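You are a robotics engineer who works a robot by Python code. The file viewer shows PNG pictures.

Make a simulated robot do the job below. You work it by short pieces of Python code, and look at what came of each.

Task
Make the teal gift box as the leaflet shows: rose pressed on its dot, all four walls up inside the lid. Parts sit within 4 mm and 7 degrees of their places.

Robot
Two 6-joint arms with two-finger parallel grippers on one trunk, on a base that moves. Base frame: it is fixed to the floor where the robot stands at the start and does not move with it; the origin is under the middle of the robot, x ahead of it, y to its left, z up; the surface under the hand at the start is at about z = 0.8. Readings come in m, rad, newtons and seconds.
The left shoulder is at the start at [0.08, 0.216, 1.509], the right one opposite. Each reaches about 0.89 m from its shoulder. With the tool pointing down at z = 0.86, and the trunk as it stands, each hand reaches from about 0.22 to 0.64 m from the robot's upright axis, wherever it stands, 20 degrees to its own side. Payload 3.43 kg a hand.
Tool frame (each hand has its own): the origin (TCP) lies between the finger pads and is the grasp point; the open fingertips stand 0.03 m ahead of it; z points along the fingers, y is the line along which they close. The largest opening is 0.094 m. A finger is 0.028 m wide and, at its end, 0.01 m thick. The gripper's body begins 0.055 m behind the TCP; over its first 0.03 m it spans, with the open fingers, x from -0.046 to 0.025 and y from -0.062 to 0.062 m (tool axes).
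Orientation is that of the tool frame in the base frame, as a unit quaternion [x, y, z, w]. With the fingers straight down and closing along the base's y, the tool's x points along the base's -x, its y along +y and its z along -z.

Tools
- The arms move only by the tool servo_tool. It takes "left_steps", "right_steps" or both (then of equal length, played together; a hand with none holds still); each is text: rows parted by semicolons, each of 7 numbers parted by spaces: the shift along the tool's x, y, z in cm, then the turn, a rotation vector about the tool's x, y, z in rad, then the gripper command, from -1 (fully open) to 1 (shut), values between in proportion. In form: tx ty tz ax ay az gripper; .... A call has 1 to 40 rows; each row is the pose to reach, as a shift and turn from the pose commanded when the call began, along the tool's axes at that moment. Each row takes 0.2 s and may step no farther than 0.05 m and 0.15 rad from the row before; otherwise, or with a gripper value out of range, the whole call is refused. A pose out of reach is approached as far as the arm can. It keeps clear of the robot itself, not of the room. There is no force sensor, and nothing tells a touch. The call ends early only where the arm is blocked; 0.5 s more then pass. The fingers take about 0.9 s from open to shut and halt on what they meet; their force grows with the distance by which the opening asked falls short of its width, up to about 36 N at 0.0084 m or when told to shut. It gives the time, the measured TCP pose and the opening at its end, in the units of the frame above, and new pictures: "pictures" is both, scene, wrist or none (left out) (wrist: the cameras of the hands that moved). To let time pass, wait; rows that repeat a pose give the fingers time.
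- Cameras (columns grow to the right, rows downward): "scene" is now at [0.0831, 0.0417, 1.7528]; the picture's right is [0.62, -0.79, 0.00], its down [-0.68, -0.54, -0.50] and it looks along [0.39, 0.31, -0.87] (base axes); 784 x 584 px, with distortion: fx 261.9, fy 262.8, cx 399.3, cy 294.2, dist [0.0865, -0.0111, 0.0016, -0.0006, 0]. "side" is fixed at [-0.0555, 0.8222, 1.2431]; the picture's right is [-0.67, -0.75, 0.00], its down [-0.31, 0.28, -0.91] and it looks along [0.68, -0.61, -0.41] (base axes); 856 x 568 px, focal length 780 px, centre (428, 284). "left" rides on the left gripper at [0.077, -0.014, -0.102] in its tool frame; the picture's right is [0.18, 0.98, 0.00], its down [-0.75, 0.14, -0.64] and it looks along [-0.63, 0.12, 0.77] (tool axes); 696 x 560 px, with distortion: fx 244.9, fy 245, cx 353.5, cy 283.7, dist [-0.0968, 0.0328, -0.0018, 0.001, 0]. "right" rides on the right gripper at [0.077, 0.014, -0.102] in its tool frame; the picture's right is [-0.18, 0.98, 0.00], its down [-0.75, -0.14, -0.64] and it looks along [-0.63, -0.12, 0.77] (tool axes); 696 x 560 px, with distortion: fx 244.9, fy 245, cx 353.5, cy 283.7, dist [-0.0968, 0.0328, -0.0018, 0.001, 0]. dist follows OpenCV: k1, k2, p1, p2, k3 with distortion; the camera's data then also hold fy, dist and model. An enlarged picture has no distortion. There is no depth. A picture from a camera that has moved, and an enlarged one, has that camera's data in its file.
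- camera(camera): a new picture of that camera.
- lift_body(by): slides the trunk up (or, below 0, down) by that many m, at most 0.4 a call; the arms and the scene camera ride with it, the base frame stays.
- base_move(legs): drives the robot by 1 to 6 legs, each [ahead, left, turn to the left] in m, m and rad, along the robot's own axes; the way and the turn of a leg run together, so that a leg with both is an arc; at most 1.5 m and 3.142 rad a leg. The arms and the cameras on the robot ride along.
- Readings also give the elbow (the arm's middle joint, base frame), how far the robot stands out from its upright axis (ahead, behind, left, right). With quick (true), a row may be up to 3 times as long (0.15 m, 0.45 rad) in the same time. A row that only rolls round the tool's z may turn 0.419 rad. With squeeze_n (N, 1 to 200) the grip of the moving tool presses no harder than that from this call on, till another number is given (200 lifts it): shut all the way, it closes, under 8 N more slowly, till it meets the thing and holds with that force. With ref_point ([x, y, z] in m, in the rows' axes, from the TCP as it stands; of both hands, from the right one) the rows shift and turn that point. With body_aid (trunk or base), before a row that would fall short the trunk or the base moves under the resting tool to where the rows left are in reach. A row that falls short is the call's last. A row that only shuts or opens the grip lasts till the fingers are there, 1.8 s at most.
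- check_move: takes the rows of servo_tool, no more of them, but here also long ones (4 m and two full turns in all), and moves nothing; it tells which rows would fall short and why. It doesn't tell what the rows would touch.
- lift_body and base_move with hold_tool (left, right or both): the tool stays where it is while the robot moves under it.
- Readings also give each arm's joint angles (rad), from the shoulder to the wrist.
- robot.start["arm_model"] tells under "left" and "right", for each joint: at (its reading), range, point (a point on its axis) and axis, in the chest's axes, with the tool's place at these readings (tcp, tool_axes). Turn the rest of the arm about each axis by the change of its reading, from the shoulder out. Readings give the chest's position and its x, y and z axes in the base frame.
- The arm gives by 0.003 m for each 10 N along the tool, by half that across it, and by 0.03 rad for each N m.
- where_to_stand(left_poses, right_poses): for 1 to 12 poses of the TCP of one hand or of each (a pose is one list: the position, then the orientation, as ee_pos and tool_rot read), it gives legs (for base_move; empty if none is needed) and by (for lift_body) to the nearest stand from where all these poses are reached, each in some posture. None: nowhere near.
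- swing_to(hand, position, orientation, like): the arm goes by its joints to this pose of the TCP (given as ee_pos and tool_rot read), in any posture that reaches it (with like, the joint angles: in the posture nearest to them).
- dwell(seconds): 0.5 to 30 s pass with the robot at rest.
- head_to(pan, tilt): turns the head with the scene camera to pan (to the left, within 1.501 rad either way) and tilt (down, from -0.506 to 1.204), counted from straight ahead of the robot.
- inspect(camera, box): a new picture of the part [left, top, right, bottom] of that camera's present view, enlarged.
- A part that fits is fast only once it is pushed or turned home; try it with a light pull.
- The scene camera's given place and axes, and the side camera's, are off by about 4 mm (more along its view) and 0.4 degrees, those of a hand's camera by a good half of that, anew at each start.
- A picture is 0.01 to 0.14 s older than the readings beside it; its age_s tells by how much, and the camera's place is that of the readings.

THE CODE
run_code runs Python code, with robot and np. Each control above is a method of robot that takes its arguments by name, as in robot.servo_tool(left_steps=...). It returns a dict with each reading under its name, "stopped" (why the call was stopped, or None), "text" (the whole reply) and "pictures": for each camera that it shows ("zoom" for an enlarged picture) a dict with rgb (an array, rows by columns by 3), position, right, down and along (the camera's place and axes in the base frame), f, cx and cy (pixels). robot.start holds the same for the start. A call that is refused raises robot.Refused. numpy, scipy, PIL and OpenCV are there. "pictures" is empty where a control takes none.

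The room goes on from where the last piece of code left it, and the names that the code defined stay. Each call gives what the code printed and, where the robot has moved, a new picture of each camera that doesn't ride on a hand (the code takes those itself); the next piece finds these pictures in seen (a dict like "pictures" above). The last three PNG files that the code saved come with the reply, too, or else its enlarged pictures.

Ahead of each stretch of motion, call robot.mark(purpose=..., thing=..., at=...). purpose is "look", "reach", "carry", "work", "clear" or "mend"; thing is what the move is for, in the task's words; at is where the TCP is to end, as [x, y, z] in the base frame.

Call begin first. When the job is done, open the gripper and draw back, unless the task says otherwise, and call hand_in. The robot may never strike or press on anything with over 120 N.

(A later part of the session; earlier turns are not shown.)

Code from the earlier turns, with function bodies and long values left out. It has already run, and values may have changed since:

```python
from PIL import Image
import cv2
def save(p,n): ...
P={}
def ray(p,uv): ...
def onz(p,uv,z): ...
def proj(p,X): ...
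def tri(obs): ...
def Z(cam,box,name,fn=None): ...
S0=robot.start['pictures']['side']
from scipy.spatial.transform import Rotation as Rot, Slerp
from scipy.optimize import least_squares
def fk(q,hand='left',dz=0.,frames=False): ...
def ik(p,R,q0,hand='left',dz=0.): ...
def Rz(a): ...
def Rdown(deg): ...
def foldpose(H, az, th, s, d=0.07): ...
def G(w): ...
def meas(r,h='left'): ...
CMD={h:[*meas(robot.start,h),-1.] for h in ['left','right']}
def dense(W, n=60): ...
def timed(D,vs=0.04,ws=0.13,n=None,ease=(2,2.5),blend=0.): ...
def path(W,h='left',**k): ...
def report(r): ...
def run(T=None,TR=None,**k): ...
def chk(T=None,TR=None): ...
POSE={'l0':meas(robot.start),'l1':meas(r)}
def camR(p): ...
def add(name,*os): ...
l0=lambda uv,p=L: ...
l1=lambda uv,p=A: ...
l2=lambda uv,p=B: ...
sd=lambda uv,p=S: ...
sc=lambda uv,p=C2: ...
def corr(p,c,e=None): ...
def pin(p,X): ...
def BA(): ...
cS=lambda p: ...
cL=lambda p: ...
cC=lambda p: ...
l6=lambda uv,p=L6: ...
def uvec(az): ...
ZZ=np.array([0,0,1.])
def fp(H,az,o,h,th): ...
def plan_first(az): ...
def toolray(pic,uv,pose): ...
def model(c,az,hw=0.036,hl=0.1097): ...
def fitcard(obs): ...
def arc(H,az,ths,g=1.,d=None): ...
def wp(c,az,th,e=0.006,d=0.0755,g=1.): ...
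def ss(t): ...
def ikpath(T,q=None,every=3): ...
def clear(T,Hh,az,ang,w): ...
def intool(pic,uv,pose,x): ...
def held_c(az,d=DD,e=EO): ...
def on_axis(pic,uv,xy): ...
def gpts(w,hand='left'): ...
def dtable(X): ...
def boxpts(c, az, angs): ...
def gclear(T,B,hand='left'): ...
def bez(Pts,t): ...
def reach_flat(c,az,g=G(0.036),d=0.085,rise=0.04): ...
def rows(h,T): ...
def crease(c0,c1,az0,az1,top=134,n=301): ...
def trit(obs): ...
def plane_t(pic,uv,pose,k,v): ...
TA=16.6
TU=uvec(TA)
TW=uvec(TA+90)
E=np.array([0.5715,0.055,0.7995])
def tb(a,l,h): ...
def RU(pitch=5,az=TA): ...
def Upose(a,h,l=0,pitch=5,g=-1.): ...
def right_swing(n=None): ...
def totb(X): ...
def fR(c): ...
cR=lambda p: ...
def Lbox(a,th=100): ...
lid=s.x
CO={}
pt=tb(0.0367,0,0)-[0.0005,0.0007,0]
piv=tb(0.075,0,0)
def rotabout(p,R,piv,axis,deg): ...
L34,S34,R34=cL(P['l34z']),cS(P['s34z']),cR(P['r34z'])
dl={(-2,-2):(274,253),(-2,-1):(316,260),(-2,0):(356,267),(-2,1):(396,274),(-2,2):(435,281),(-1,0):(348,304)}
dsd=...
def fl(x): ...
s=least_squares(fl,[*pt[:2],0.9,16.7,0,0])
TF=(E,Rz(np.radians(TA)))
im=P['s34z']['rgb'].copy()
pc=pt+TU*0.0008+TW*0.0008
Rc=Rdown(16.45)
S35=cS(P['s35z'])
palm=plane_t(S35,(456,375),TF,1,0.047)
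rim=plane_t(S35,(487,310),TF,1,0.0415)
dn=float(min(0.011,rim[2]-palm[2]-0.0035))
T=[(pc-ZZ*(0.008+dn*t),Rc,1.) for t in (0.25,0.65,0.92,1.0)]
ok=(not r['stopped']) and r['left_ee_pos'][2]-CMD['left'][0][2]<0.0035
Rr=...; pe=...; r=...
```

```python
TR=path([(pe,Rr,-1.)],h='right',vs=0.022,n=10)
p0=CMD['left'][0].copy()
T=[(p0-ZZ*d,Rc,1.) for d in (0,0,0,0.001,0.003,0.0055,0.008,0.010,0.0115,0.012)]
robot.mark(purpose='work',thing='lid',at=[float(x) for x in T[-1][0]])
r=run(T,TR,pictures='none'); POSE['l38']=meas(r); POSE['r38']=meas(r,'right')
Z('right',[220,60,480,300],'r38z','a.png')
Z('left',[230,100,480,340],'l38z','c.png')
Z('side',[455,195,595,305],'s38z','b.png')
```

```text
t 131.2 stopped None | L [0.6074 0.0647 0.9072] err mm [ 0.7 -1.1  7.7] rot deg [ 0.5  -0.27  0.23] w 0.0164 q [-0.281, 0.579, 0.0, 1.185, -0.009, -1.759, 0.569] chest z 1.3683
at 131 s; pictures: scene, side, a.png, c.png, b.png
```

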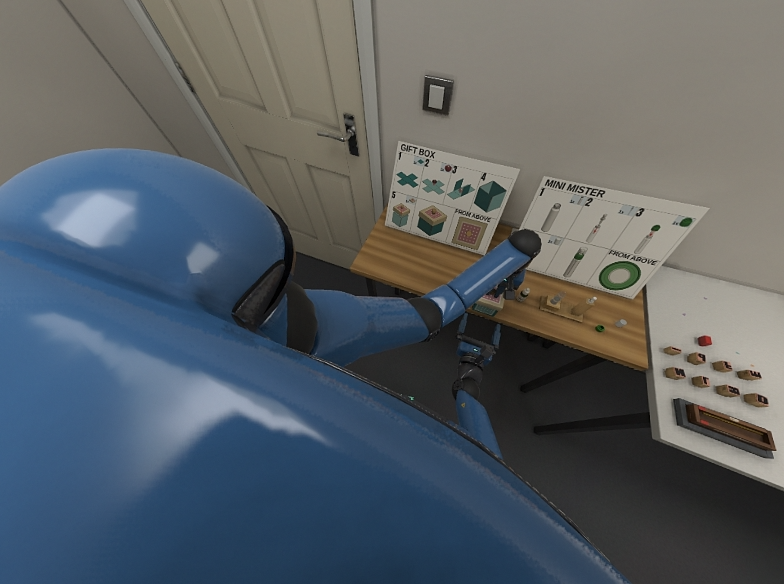

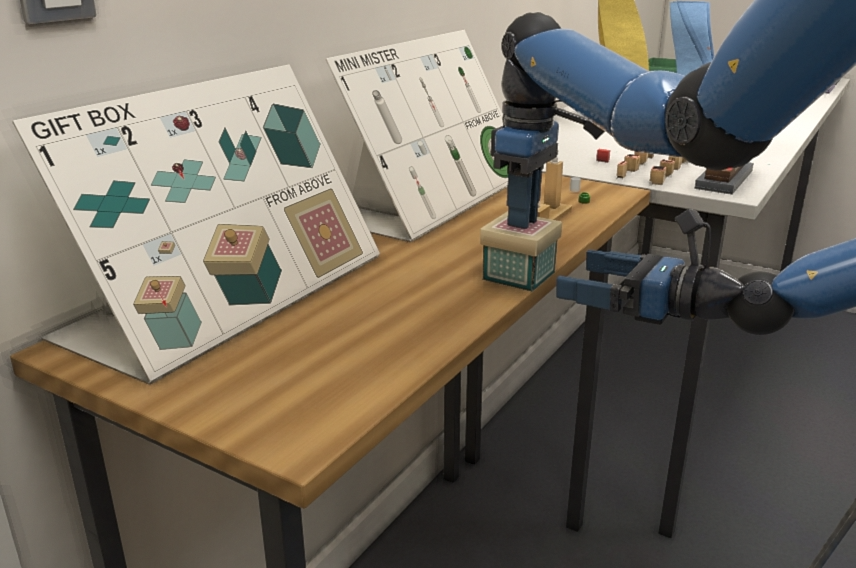

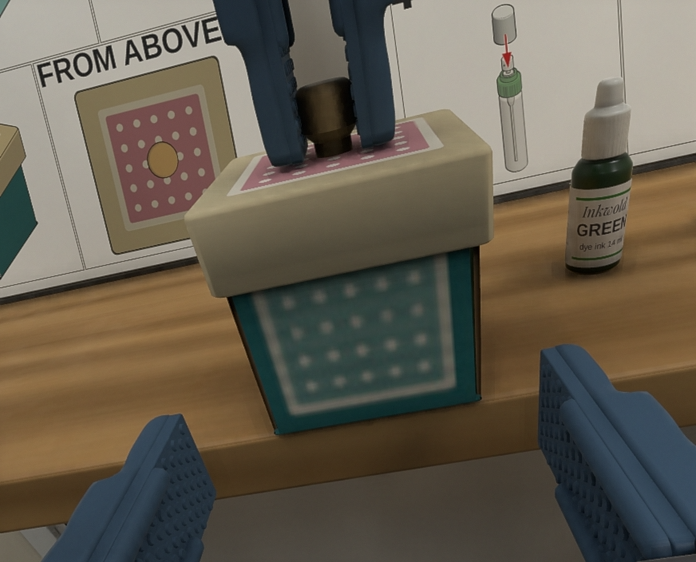

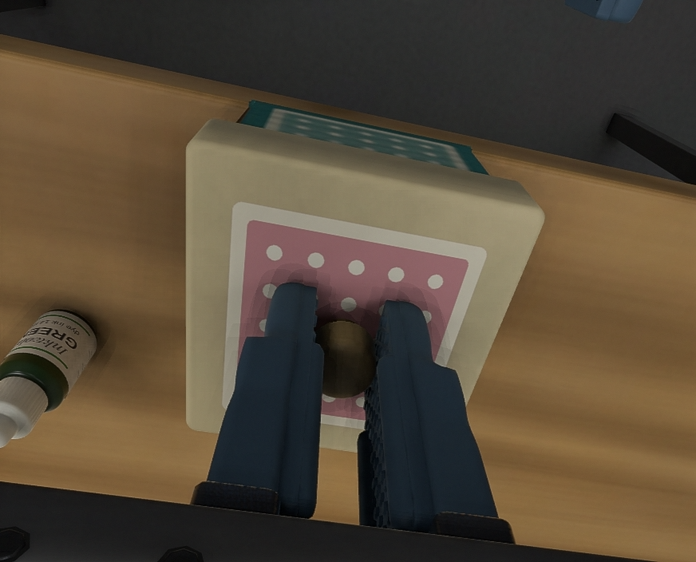

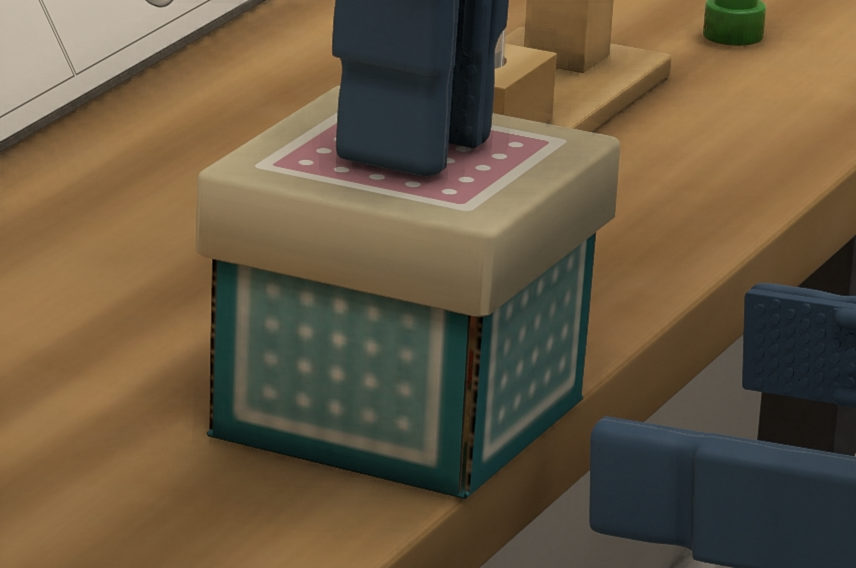

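```python
L38,S38,R38=cL(P['l38z']),cS(P['s38z']),cR(P['r38z'])
dsd={(-2,2):(450,191),(-2,1):(466,179),(-2,0):(483,168),(-2,-1):(499,156),(-2,-2):(516,144),(-1,2):(413,184),(0,2):(377,177),(1,2):(341,169),(2,2):(306,162)}
def fitlid(obs,x0):
    def fl(x):
        Rl=Rz(np.radians(x[3]))@Rot.from_euler('xy',x[4:6],degrees=True).as_matrix()
        return np.concatenate([pin(pc_,x[:3]+Rl@[lid[4]*i,lid[4]*j,0])-uv for pc_,d in obs for (i,j),uv in d.items()])
    s=least_squares(fl,x0); print('lid top',totb(s.x[:3]),s.x[3:],np.abs(s.fun).max()); return s.x
fitlid([(L38,dl),(S38,dsd)],[*pc[:2],0.875,16.7,0,0])
for k,s_,r_ in [('base nl',(465,497),(276,434)),('base nr',(582,401),(481,400)),('rim nl',(486,316),(214,297)),('rim nr',(615,217),(491,243))]:
    X,res=tri([(S38,s_),(R38,r_)]); print(k,totb(X),res)
print('side only: base',plane_t(S38,(465,497),TF,1,0.038),plane_t(S38,(208,435),TF,1,0.038),'rim',plane_t(S38,(486,316),TF,1,0.0415),plane_t(S38,(198,253),TF,1,0.041))
Z('side',[195,215,290,315],'t','a.png')
Z('side',[125,265,215,360],'t','b.png')
```

```text
lid top [ 0.0375 -0.0007  0.0755] [16.4118 -0.0049 -0.374 ] 3.0864531935749824
base nl [ 0.      0.0373 -0.0005] [0.0005, 0.0005]
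base nr [ 0.     -0.0379 -0.0011] [0.0001, 0.0001]
rim nl [-0.0039  0.0403  0.0523] [0.0004, 0.0004]
rim nr [-0.004  -0.0419  0.0519] [0.0006, 0.0006]
side only: base [-0.      0.038   0.0003] [0.0755 0.038  0.    ] rim [-0.0043  0.0415  0.0533] [0.0786 0.041  0.0529]
at 131 s; pictures: a.png, b.png
```

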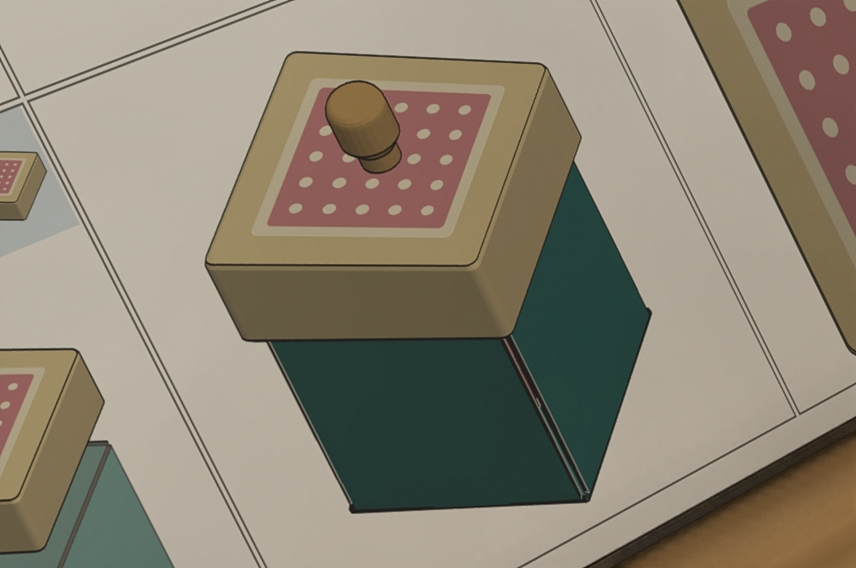

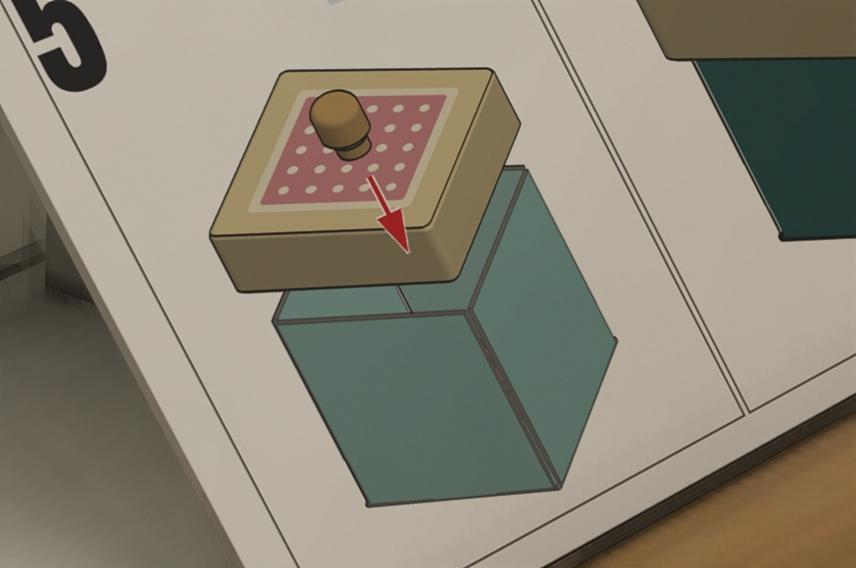

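```python
pz=CMD['left'][0].copy()
def at_z(z,a=0.): q=pz+TU*a; q[2]=z; return (q,Rc,1.)
T=[at_z(z) for z in (0.903,0.9075,0.9105,0.9115)]
robot.mark(purpose='work',thing='lid',at=[float(x) for x in T[-1][0]])
r=run(T,pictures='none'); POSE['l39']=meas(r)
Z('right',[220,60,480,300],'r39z','a.png')
Z('side',[455,195,595,305],'s39z','b.png')
```

```text
t 132.5 stopped None | L [0.6061 0.0654 0.9105] err mm [-0.6 -0.4 -1. ] rot deg [ 0.36 -0.06  0.1 ] w 0.0164 q [-0.281, 0.578, 0.0, 1.204, -0.007, -1.782, 0.569] chest z 1.3688
at 132 s; pictures: scene, side, a.png, b.png
```

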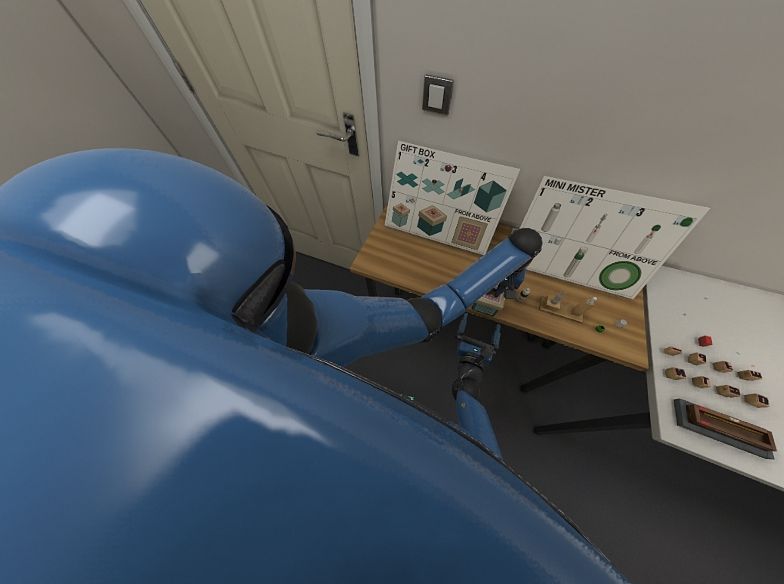

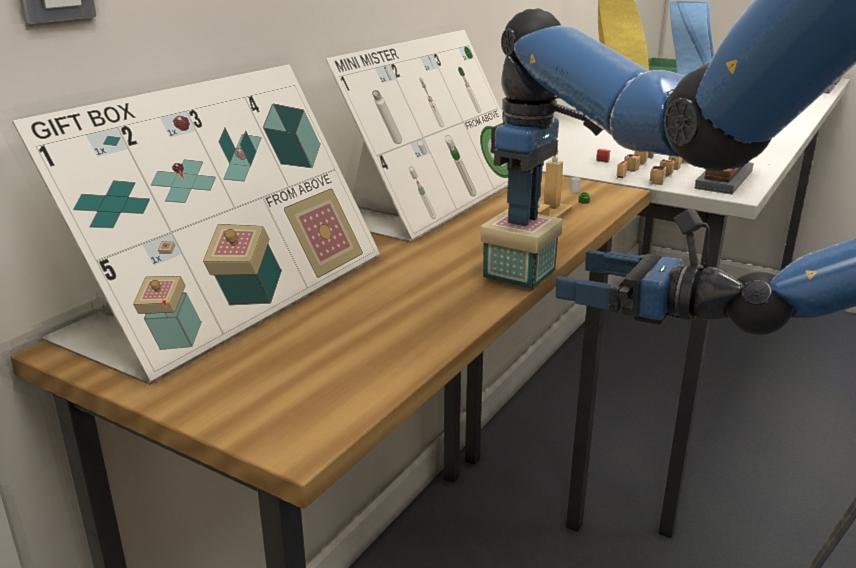

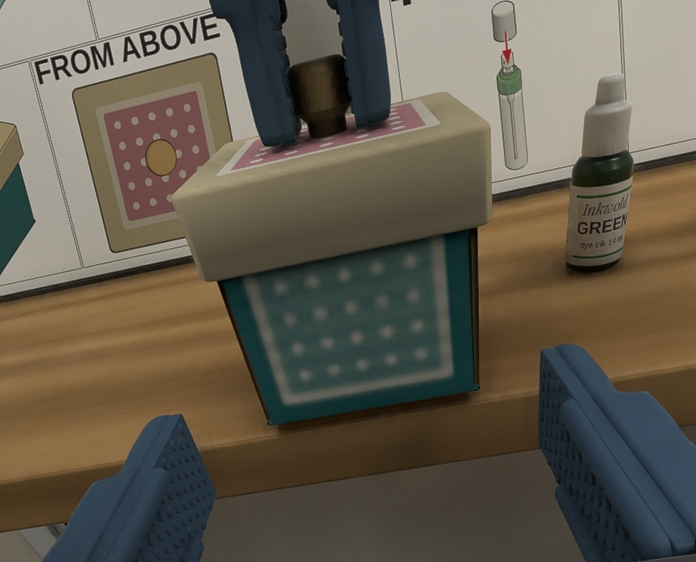

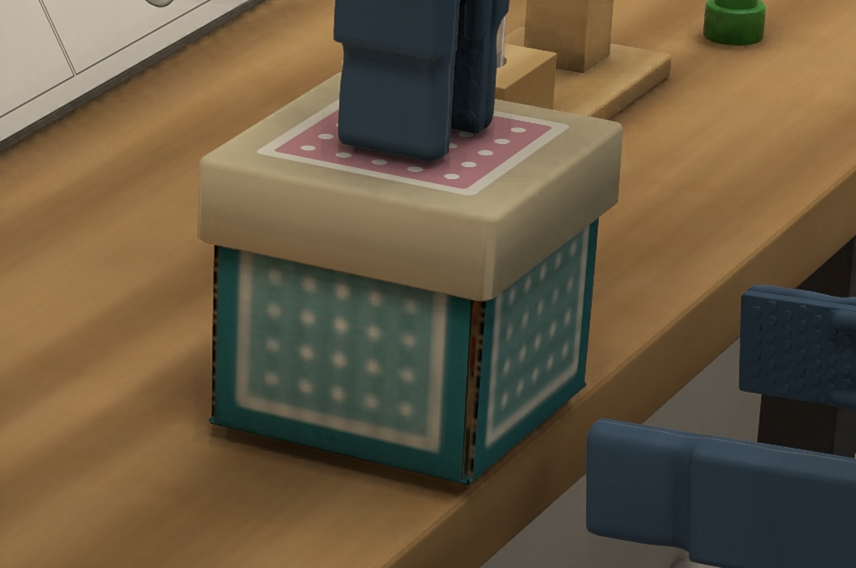

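```python
T=[at_z(0.9115,0.004),at_z(0.912,0.014),at_z(0.912,0.027),at_z(0.911,0.037),at_z(0.909,0.04),at_z(0.9065,0.04),at_z(0.9048,0.04)]
robot.mark(purpose='carry',thing='teal gift box',at=[float(x) for x in T[-1][0]])
r=run(T,pictures='none')
Z('side',[430,185,570,295],'s40z','c.png')
if not r['stopped']:
    pe=T[-1][0]+ZZ*0.075-TU*0.015+TW*0.02
    robot.mark(purpose='clear',thing='lid',at=[float(x) for x in pe])
    r=run([(T[-1][0],Rc,G(0.05))],pictures='none')
    T=path([(T[-1][0]+ZZ*0.03,Rc,-1.),(pe,Rc,-1.)],vs=0.025,blend=0.5)
    rc=chk(T)
    r=run(T,pictures='none'); POSE['l41']=meas(r)
Z('right',[220,50,460,270],'r41z','a.png')
Z('side',[430,185,570,295],'s41z','b.png')
```

```text
t 134.2 stopped None | L [0.6467 0.0767 0.9073] err mm [ 1.7 -0.5  2.5] rot deg [ 0.49 -0.16  0.1 ] w 0.0164 q [-0.243, 0.703, 0.0, 0.969, -0.007, -1.67, 0.532] chest z 1.37
t 135.1 stopped None | L [0.6453 0.0763 0.9061] err mm [ 0.3 -0.9  1.3] rot deg [ 0.37 -0.18  0.1 ] w 0.0505 q [-0.243, 0.702, 0.0, 0.967, -0.007, -1.665, 0.532] chest z 1.3698
every row is in reach
t 136.6 stopped None | L [0.6242 0.0914 0.979 ] err mm [-0.8 -0.7 -0.8] rot deg [ 0.16 -0.32  0.23] w 0.0936 q [-0.225, 0.648, 0.0, 1.297, -0.005, -1.941, 0.513] chest z 1.369
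at 137 s; pictures: scene, side, c.png, a.png, b.png
```

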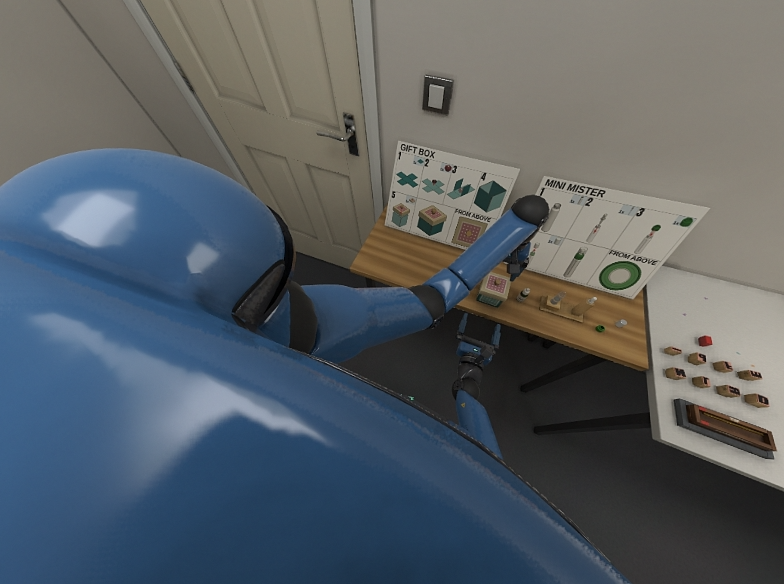

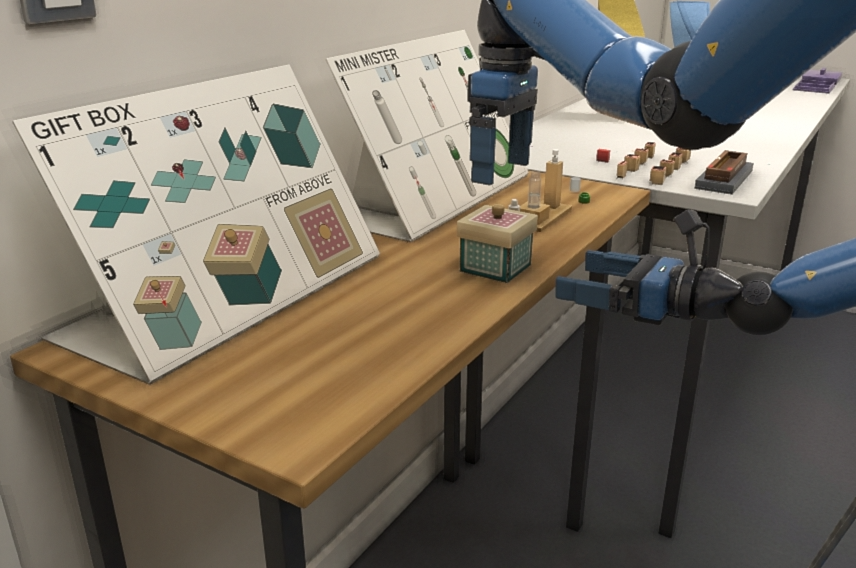

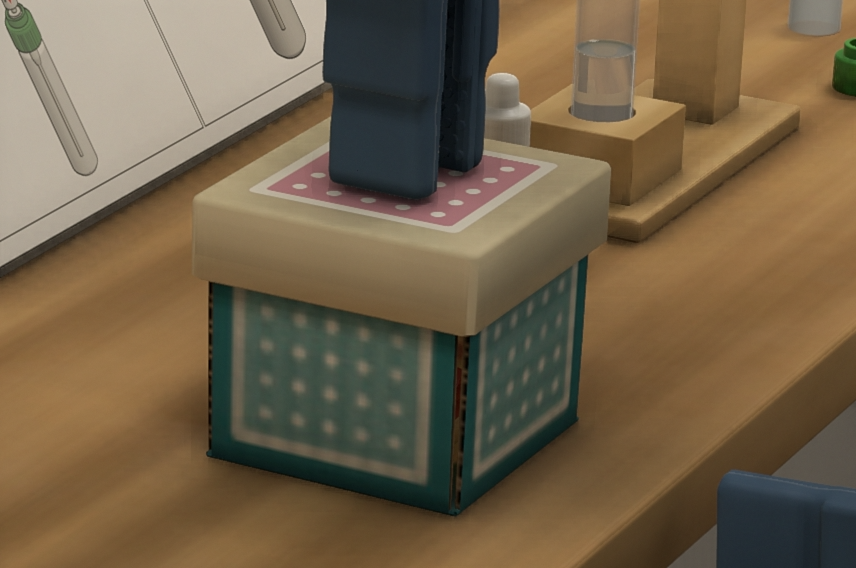

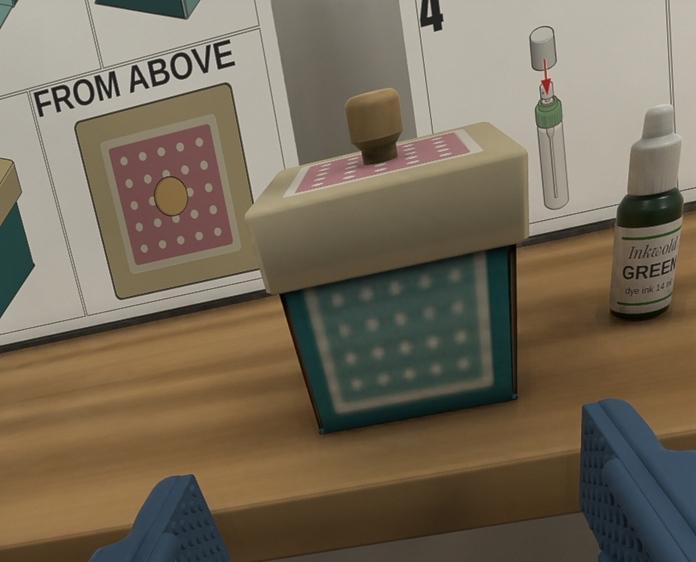

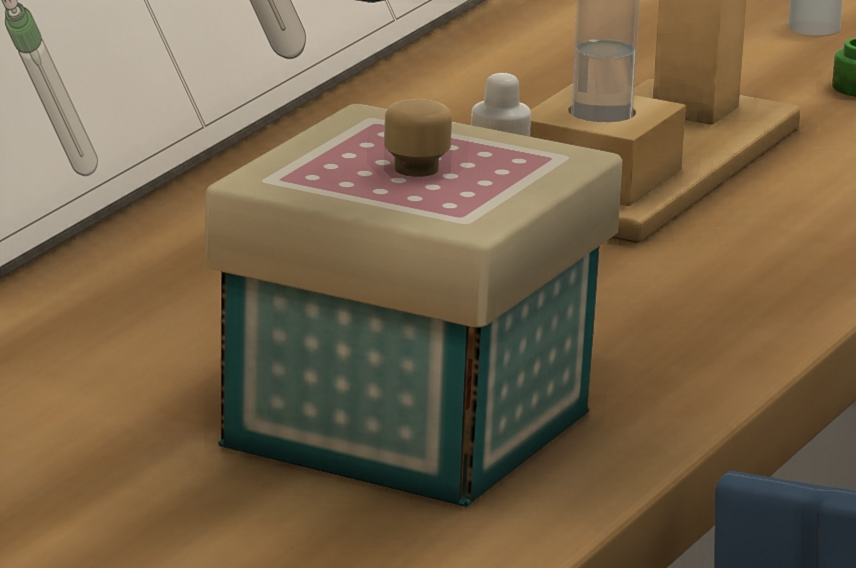

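```python
S41,R41=cS(P['s41z']),cR(P['r41z'])
v={}
for k,s_,r_ in [('base nl',(466,505),(322,433)),('base nr',(588,412),(517,399)),('rim nl',(483,327),(267,293)),('rim nr',(617,234),(528,240))]:
    X,res=tri([(S41,s_),(R41,r_)]); v[k]=totb(X); print(k,v[k],res)
print('rim mid - base mid',(v['rim nl']+v['rim nr']-v['base nl']-v['base nr'])/2)
s_now=robot.camera(camera='side')['pictures']['side']
d=np.abs(cv2.GaussianBlur(s_now['rgb'].astype(float),(5,5),0)-cv2.GaussianBlur(S0['rgb'].astype(float),(5,5),0)).max(2)
Image.fromarray(np.clip(d*3,0,255).astype(np.uint8)).save('a.png')
Z('left',[260,140,440,300],'t','b.png')
Z('scene',[460,255,640,350],'t','c.png')
```

```text
base nl [ 0.0414  0.0289 -0.0008] [0.0, 0.0]
base nr [ 0.0411 -0.0465 -0.0011] [0.0001, 0.0001]
rim nl [0.0371 0.0328 0.0527] [0.0001, 0.0001]
rim nr [ 0.0375 -0.0508  0.0517] [0.0003, 0.0003]
rim mid - base mid [-0.004  -0.0002  0.0532]
at 137 s; pictures: a.png, b.png, c.png
```

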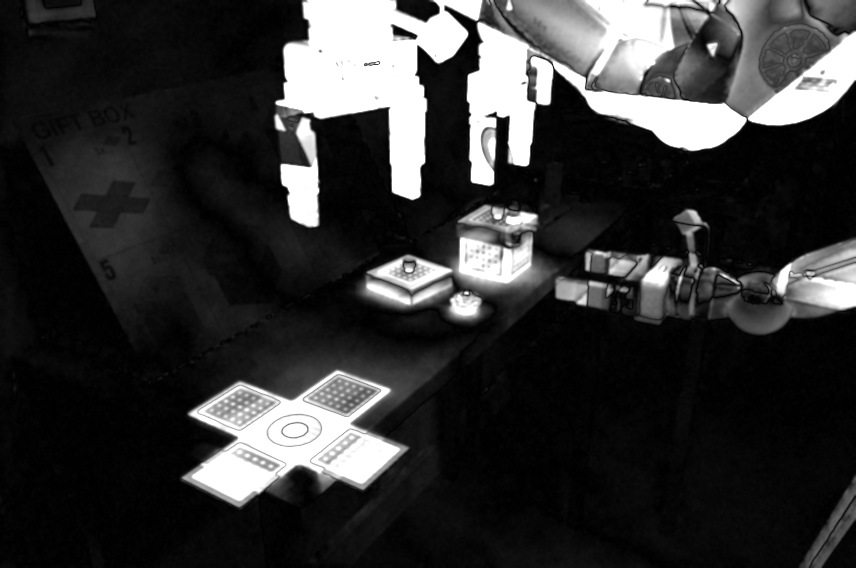

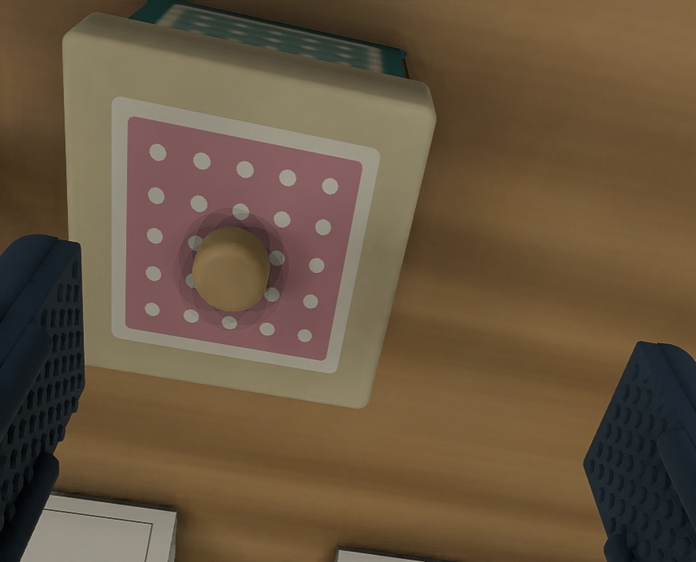

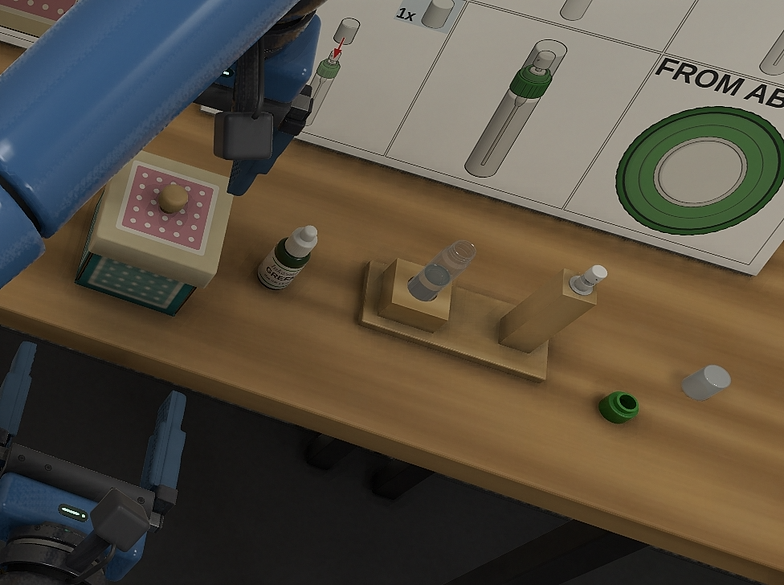

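Request:
hand_in()

```text
Handed in.
```

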